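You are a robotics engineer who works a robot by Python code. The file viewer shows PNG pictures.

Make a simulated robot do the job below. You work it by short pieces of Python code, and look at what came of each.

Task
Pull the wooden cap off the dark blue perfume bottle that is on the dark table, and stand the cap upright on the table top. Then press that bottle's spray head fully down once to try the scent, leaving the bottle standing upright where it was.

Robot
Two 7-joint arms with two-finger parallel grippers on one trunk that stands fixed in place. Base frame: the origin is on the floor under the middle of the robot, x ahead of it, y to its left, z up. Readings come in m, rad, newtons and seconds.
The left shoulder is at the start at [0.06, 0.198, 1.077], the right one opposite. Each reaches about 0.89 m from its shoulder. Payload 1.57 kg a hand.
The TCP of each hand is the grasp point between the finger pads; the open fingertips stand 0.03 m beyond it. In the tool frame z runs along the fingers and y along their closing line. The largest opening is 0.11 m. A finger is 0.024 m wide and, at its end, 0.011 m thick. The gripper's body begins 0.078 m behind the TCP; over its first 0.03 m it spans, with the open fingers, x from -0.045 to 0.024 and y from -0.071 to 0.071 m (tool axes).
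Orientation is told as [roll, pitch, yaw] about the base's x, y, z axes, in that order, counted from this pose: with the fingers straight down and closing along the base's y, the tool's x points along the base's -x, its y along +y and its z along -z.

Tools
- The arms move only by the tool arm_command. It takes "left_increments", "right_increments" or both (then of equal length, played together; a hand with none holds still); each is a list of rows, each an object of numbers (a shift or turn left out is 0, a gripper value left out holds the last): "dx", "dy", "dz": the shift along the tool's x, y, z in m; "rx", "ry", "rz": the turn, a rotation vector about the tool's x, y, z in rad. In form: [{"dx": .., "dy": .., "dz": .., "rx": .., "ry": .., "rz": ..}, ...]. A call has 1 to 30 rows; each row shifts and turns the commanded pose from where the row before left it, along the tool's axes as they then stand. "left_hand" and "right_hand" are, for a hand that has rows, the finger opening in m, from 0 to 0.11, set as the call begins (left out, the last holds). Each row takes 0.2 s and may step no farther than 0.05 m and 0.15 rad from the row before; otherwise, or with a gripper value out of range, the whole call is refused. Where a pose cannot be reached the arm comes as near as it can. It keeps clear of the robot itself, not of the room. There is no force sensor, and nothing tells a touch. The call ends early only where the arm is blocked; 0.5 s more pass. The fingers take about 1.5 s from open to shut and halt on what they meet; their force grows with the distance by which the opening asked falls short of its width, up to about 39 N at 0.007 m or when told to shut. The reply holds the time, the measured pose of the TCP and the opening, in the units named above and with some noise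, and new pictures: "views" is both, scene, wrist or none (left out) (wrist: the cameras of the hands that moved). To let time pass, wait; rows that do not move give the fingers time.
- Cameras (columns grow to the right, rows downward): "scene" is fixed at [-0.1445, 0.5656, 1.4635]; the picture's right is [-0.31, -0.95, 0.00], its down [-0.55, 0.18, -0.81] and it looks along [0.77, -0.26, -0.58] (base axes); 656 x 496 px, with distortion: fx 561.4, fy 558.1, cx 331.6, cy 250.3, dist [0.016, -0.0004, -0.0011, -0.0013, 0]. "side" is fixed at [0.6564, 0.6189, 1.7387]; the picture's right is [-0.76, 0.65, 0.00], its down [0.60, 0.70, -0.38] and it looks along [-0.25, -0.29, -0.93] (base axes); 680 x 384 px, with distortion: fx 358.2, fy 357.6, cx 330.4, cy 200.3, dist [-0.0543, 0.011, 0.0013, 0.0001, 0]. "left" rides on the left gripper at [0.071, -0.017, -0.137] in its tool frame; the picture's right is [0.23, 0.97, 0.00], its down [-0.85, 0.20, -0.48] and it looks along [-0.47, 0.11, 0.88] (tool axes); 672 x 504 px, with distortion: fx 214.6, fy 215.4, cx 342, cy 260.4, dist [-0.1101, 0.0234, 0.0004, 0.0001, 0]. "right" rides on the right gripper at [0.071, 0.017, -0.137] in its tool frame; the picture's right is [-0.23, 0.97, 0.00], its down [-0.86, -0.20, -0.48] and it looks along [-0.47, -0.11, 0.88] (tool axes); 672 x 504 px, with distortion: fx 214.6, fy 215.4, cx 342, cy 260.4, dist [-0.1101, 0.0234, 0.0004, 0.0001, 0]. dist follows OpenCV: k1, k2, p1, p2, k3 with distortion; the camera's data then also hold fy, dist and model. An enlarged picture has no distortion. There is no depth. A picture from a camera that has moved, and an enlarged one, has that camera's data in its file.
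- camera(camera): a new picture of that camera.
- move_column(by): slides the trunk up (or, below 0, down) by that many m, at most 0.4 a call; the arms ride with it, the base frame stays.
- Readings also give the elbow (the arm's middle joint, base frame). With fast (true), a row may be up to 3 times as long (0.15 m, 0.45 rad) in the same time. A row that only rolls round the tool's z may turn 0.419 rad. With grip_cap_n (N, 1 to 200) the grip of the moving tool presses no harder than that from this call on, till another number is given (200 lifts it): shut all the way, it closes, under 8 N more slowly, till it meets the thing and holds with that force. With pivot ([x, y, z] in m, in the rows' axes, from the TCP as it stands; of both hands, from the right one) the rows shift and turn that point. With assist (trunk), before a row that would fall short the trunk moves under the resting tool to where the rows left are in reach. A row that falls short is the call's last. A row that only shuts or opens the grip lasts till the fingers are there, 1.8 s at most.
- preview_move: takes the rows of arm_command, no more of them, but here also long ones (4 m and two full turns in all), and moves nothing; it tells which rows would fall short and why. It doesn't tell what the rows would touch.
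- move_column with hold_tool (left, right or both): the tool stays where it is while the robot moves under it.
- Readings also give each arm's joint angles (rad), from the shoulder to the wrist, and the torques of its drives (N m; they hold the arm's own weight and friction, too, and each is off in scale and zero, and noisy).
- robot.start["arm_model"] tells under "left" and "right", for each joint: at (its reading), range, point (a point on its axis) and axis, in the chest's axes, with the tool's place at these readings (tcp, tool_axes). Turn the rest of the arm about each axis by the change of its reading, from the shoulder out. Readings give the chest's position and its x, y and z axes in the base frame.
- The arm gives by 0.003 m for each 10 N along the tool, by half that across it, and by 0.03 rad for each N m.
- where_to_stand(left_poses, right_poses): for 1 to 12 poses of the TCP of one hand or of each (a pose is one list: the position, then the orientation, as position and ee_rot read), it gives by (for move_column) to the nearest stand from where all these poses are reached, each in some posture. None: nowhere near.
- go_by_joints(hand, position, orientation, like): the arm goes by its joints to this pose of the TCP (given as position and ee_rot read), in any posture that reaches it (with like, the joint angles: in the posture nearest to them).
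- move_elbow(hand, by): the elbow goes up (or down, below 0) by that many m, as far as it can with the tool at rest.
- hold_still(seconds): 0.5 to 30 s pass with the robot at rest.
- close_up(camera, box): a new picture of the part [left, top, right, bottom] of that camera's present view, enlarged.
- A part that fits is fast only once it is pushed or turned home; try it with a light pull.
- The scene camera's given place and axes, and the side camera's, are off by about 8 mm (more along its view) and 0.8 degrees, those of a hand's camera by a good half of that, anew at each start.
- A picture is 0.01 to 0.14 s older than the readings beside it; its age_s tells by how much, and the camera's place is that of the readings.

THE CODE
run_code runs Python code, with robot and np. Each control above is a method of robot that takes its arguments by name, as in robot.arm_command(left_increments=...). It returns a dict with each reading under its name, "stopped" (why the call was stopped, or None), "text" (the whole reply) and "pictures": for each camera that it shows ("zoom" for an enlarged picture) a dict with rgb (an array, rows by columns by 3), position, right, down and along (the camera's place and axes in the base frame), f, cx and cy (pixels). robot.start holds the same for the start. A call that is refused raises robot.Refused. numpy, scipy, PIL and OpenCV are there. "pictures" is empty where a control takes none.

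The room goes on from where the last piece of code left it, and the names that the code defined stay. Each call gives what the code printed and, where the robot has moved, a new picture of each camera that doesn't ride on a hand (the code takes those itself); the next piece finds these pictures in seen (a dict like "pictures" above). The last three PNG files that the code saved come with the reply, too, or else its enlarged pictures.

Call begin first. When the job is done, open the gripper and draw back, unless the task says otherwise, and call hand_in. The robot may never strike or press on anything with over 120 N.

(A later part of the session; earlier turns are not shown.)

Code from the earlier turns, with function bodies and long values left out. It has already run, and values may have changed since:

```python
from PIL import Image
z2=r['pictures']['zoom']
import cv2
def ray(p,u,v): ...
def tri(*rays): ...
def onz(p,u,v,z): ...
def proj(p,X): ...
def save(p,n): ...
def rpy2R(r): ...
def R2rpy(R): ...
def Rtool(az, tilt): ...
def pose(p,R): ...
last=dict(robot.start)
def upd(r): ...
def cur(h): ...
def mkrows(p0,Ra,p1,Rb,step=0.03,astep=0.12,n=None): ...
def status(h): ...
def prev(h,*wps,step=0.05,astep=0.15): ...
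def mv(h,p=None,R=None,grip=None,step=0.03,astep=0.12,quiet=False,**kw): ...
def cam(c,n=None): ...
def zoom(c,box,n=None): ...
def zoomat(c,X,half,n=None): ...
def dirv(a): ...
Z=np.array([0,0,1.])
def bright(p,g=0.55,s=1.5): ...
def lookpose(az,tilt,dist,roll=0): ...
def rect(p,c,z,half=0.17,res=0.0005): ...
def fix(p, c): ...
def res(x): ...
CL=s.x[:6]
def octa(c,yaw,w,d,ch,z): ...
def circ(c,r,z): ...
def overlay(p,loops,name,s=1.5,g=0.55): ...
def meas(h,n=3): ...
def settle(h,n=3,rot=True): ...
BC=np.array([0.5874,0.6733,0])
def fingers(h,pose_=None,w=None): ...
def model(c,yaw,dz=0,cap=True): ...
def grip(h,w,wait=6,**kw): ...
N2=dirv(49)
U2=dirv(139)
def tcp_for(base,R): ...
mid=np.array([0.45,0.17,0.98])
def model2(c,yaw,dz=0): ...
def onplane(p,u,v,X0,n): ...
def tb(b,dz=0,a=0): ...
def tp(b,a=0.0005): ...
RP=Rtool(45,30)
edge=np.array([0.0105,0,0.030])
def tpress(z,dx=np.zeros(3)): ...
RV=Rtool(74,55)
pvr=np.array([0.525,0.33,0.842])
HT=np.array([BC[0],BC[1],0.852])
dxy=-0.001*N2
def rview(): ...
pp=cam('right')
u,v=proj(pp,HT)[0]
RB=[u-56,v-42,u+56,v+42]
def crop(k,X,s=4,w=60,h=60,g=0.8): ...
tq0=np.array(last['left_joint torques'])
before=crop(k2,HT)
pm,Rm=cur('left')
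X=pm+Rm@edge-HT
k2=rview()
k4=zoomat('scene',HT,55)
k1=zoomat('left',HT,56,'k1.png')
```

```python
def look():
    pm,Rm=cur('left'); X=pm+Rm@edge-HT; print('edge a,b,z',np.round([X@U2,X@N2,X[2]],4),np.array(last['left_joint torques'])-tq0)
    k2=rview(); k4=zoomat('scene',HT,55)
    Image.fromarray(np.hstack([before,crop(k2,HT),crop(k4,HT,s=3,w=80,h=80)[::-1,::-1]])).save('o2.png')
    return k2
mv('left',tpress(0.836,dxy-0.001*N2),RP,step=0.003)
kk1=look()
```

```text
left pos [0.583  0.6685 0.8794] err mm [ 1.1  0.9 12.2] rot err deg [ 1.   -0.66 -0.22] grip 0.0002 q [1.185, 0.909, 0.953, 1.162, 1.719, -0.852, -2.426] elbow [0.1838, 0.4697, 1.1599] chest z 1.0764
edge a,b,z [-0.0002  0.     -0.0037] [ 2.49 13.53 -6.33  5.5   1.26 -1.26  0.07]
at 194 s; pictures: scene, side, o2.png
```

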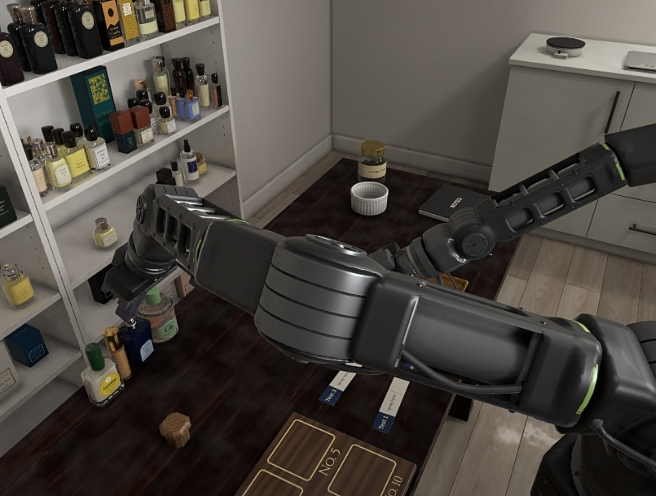

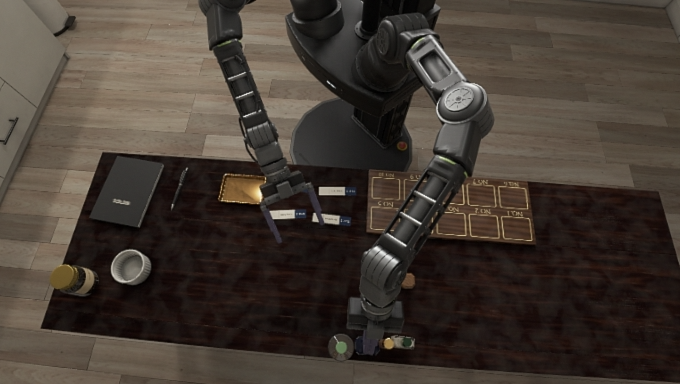

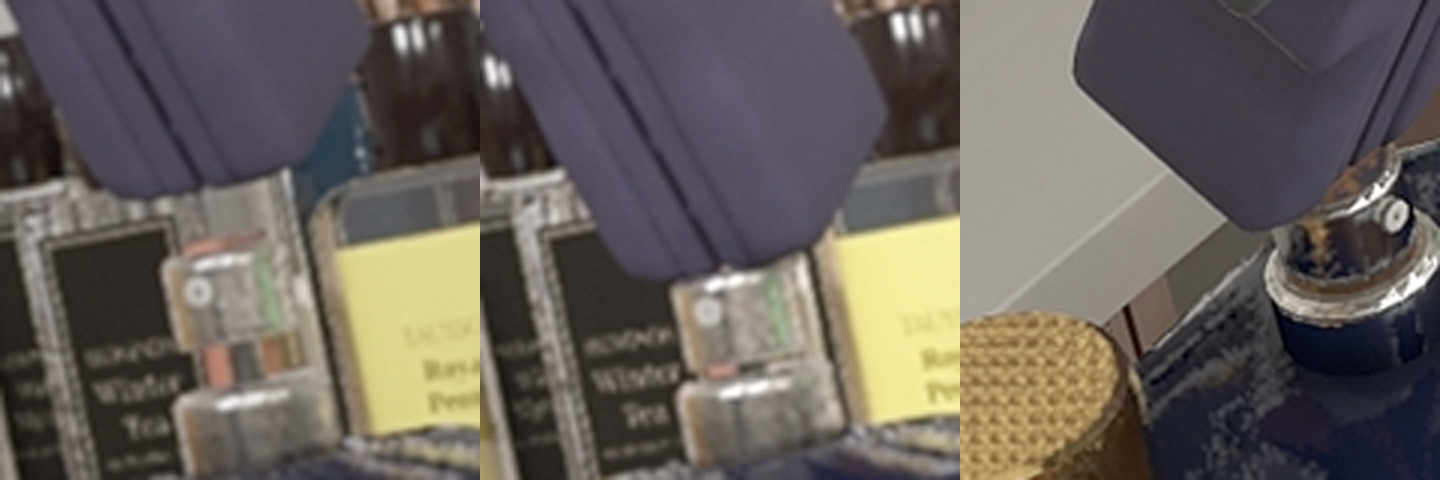

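```python
mv('left',tpress(0.830,dxy-0.001*N2),RP,step=0.003)
kk2=look()
```

```text
left pos [0.5825 0.6687 0.8782] err mm [ 0.6  1.1 17. ] rot err deg [ 1.03 -0.55 -0.22] grip 0.0002 q [1.182, 0.916, 0.951, 1.155, 1.719, -0.853, -2.428] elbow [0.1834, 0.4698, 1.1609] chest z 1.0776
edge a,b,z [ 0.0004 -0.0002 -0.0049] [ 3.21 18.51 -8.53  7.51  1.82 -1.81  0.07]
at 195 s; pictures: scene, side, o2.png
```

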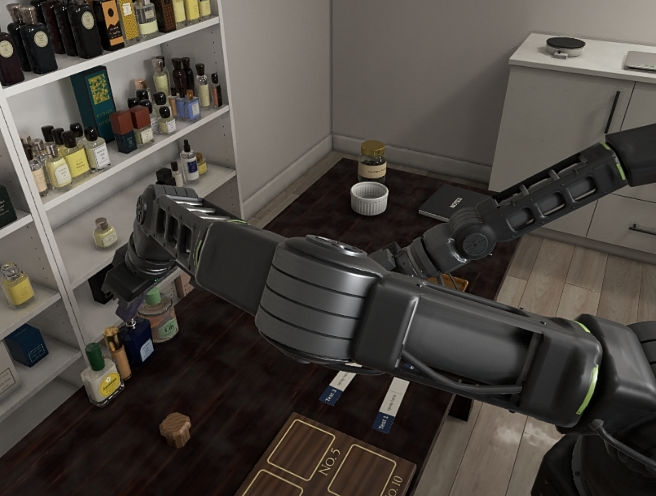

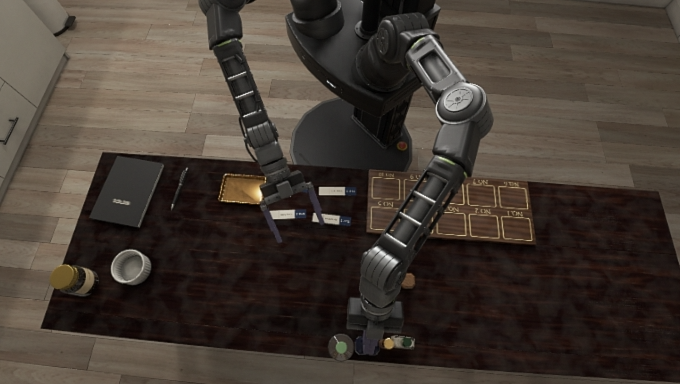

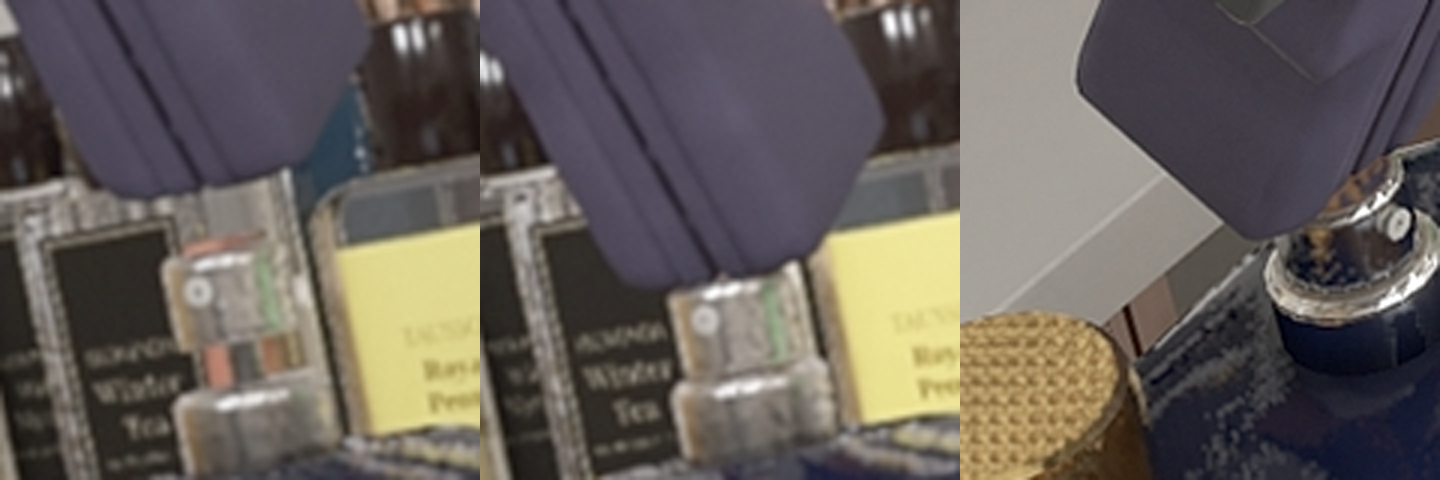

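```python
ka=zoomat('scene',HT,55)
mv('left',tpress(0.8265,dxy-0.001*N2),RP,step=0.002)
kk3=look()
kb=zoomat('scene',HT,55)
Image.fromarray(np.hstack([crop(ka,HT,s=5,w=50,h=50)[::-1,::-1],crop(kb,HT,s=5,w=50,h=50)[::-1,::-1]])).save('o3.png')
```

```text
left pos [0.5825 0.6686 0.8781] err mm [ 0.6  1.  20.4] rot err deg [ 1.15 -0.74 -0.31] grip 0.0002 q [1.182, 0.916, 0.949, 1.157, 1.714, -0.848, -2.424] elbow [0.1878, 0.4711, 1.1607] chest z 1.0776
edge a,b,z [ 0.0003 -0.0001 -0.005 ] [ 3.71 21.25 -9.67  8.64  2.12 -2.08  0.08]
at 196 s; pictures: scene, side, o2.png, o3.png
```

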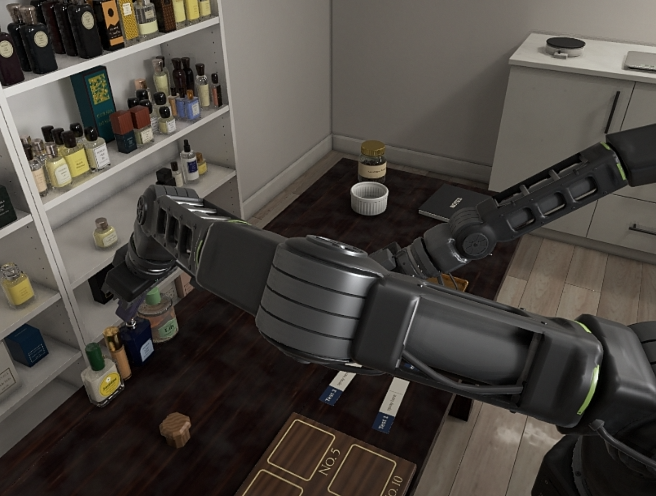

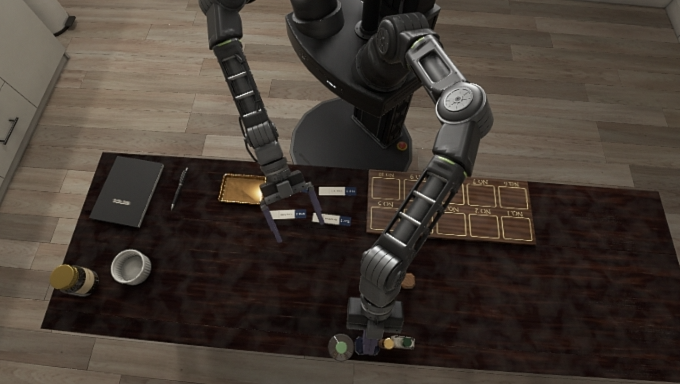

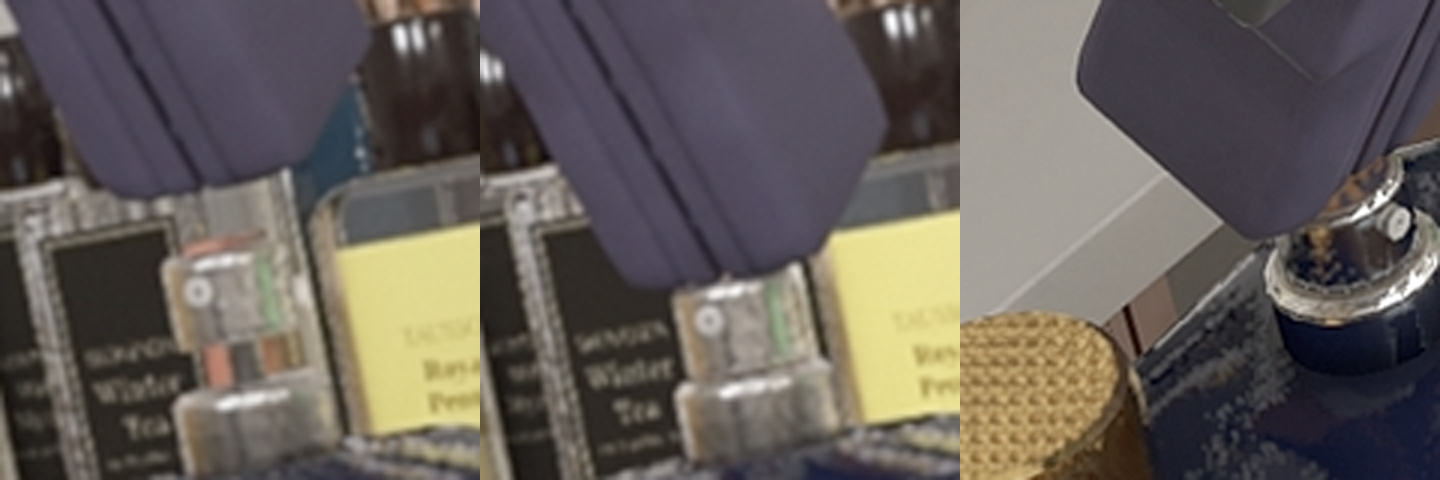

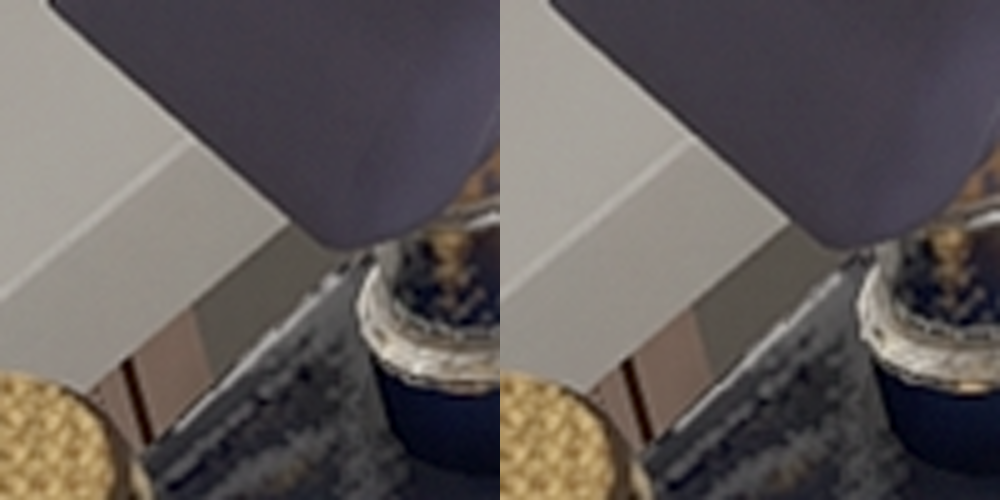

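```python
mv('left',tpress(0.838,dxy-0.001*N2),RP,step=0.003,quiet=True)
mv('left',tpress(0.858,dxy),RP,step=0.003)
mv('left',tpress(0.90,dxy),RP,step=0.012)
kk4=look()
mv('left',tpress(0.98,-0.10*N2),RP,step=0.025)
mv('right',mid,Rtool(50,40),step=0.025,quiet=True)
mv('right',[0.38,-0.03,1.05],Rtool(20,15),grip=0.11)
mv('left',[0.40,0.40,1.03],Rtool(20,30),grip=0.11)
upd(robot.hold_still(seconds=2))
g1=zoom('side',[315,310,435,384])
Image.fromarray(np.vstack([bright(z2,s=1),bright(g1,s=1)])).save('o1.png')
g4=zoom('scene',[65,275,225,460],'g4.png')
```

```text
left pos [0.5834 0.669  0.8904] err mm [0.8 0.6 1.2] rot err deg [ 0.15  0.2  -0.28] grip 0.0002 q [1.18, 0.897, 0.969, 1.141, 1.756, -0.89, -2.461] elbow [0.1844, 0.4666, 1.1628] chest z 1.0774
left pos [0.5828 0.6682 0.9323] err mm [ 0.2 -0.2  1.1] rot err deg [ 0.15  0.2  -0.28] grip 0.0002 q [1.176, 0.841, 1.007, 1.122, 1.808, -0.956, -2.505] elbow [0.1829, 0.4617, 1.1849] chest z 1.0774
edge a,b,z [-0.0002 -0.001   0.0491] [ 0.36 -0.18  0.03  0.18  0.06  0.    0.04]
left pos [0.5163 0.5943 1.0102] err mm [-1.3  0.6 -1. ] rot err deg [ 0.27  0.15 -0.25] grip 0.0002 q [1.475, 0.456, 1.189, 1.593, 1.979, -0.909, -2.351] elbow [0.1057, 0.4254, 1.2845] chest z 1.0774
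right pos [ 0.3801 -0.0295  1.051 ] err mm [0.1 0.5 1. ] rot err deg [ 0.06  0.01 -0.22] grip 0.1097 q [-0.967, 0.003, -0.29, 2.175, -0.433, 0.97, 0.536] elbow [0.0913, -0.2836, 1.375] chest z 1.0766
left pos [0.4009 0.4008 1.0288] err mm [ 0.9  0.8 -1.2] rot err deg [-0.01  0.03 -0.18] grip 0.1099 q [2.176, 0.817, 2.236, 2.327, 1.827, -1.171, -2.344] elbow [-0.0356, 0.4544, 1.2271] chest z 1.0765
at 211 s; pictures: scene, side, o2.png, o1.png, g4.png
```

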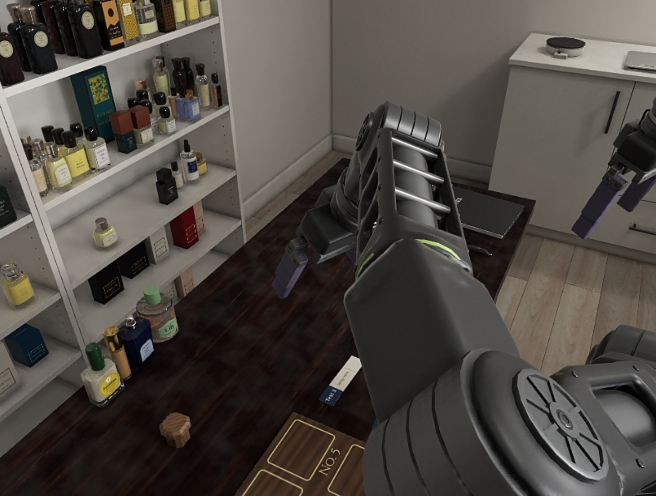

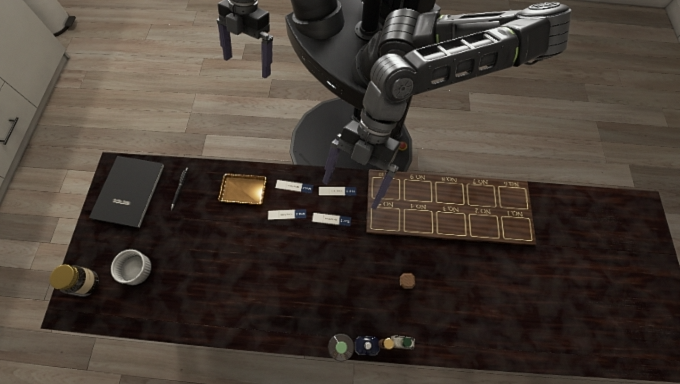

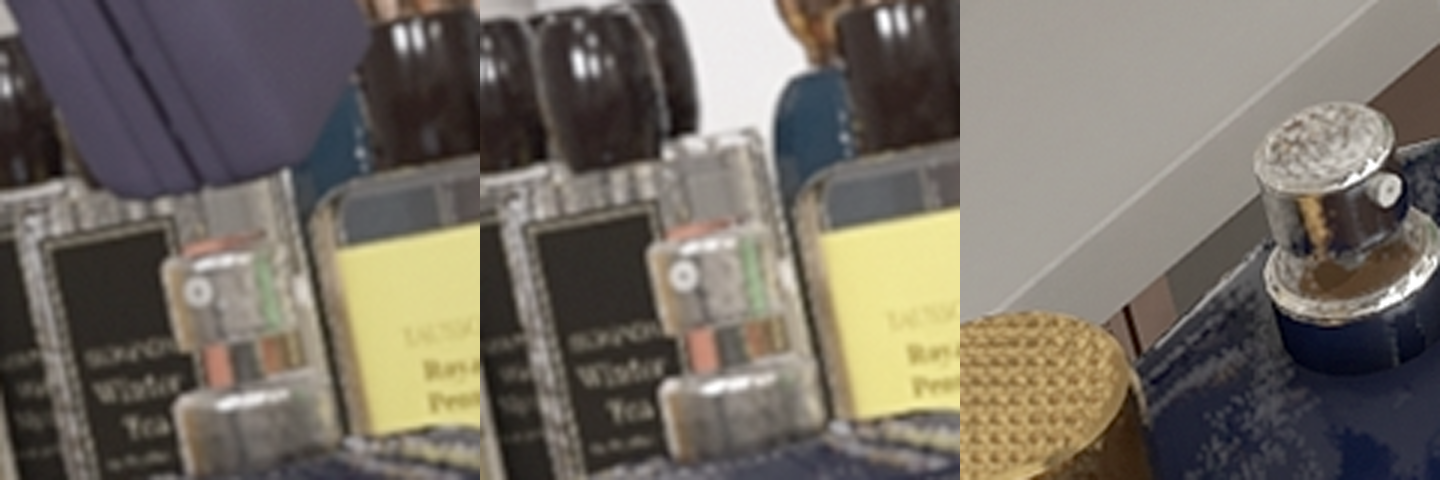

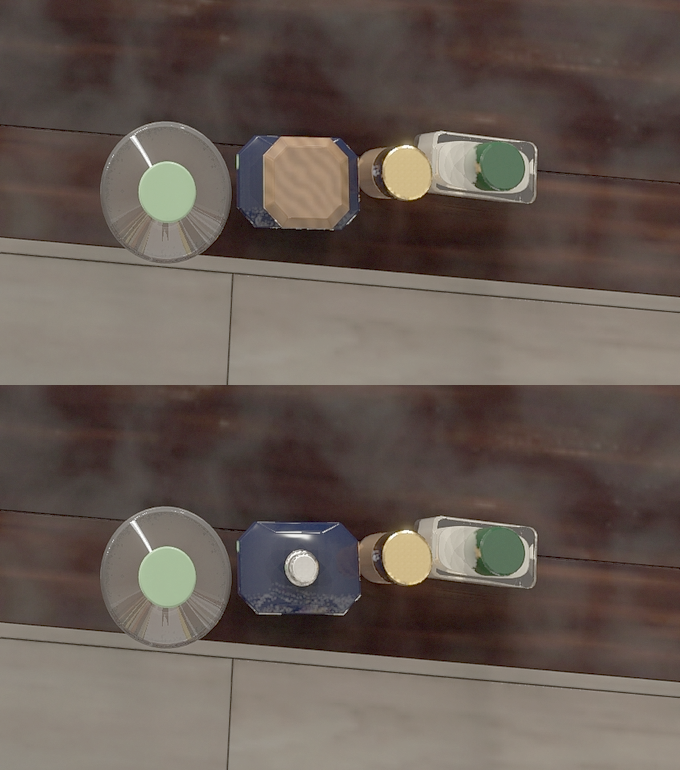

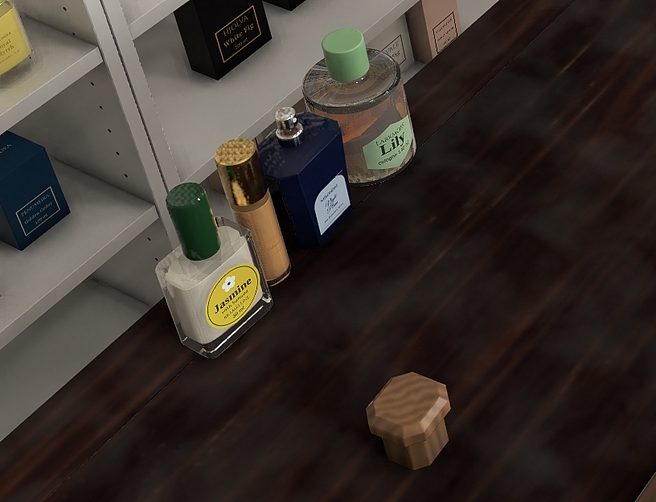

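Request:
hand_in()

```text
Handed in.
```

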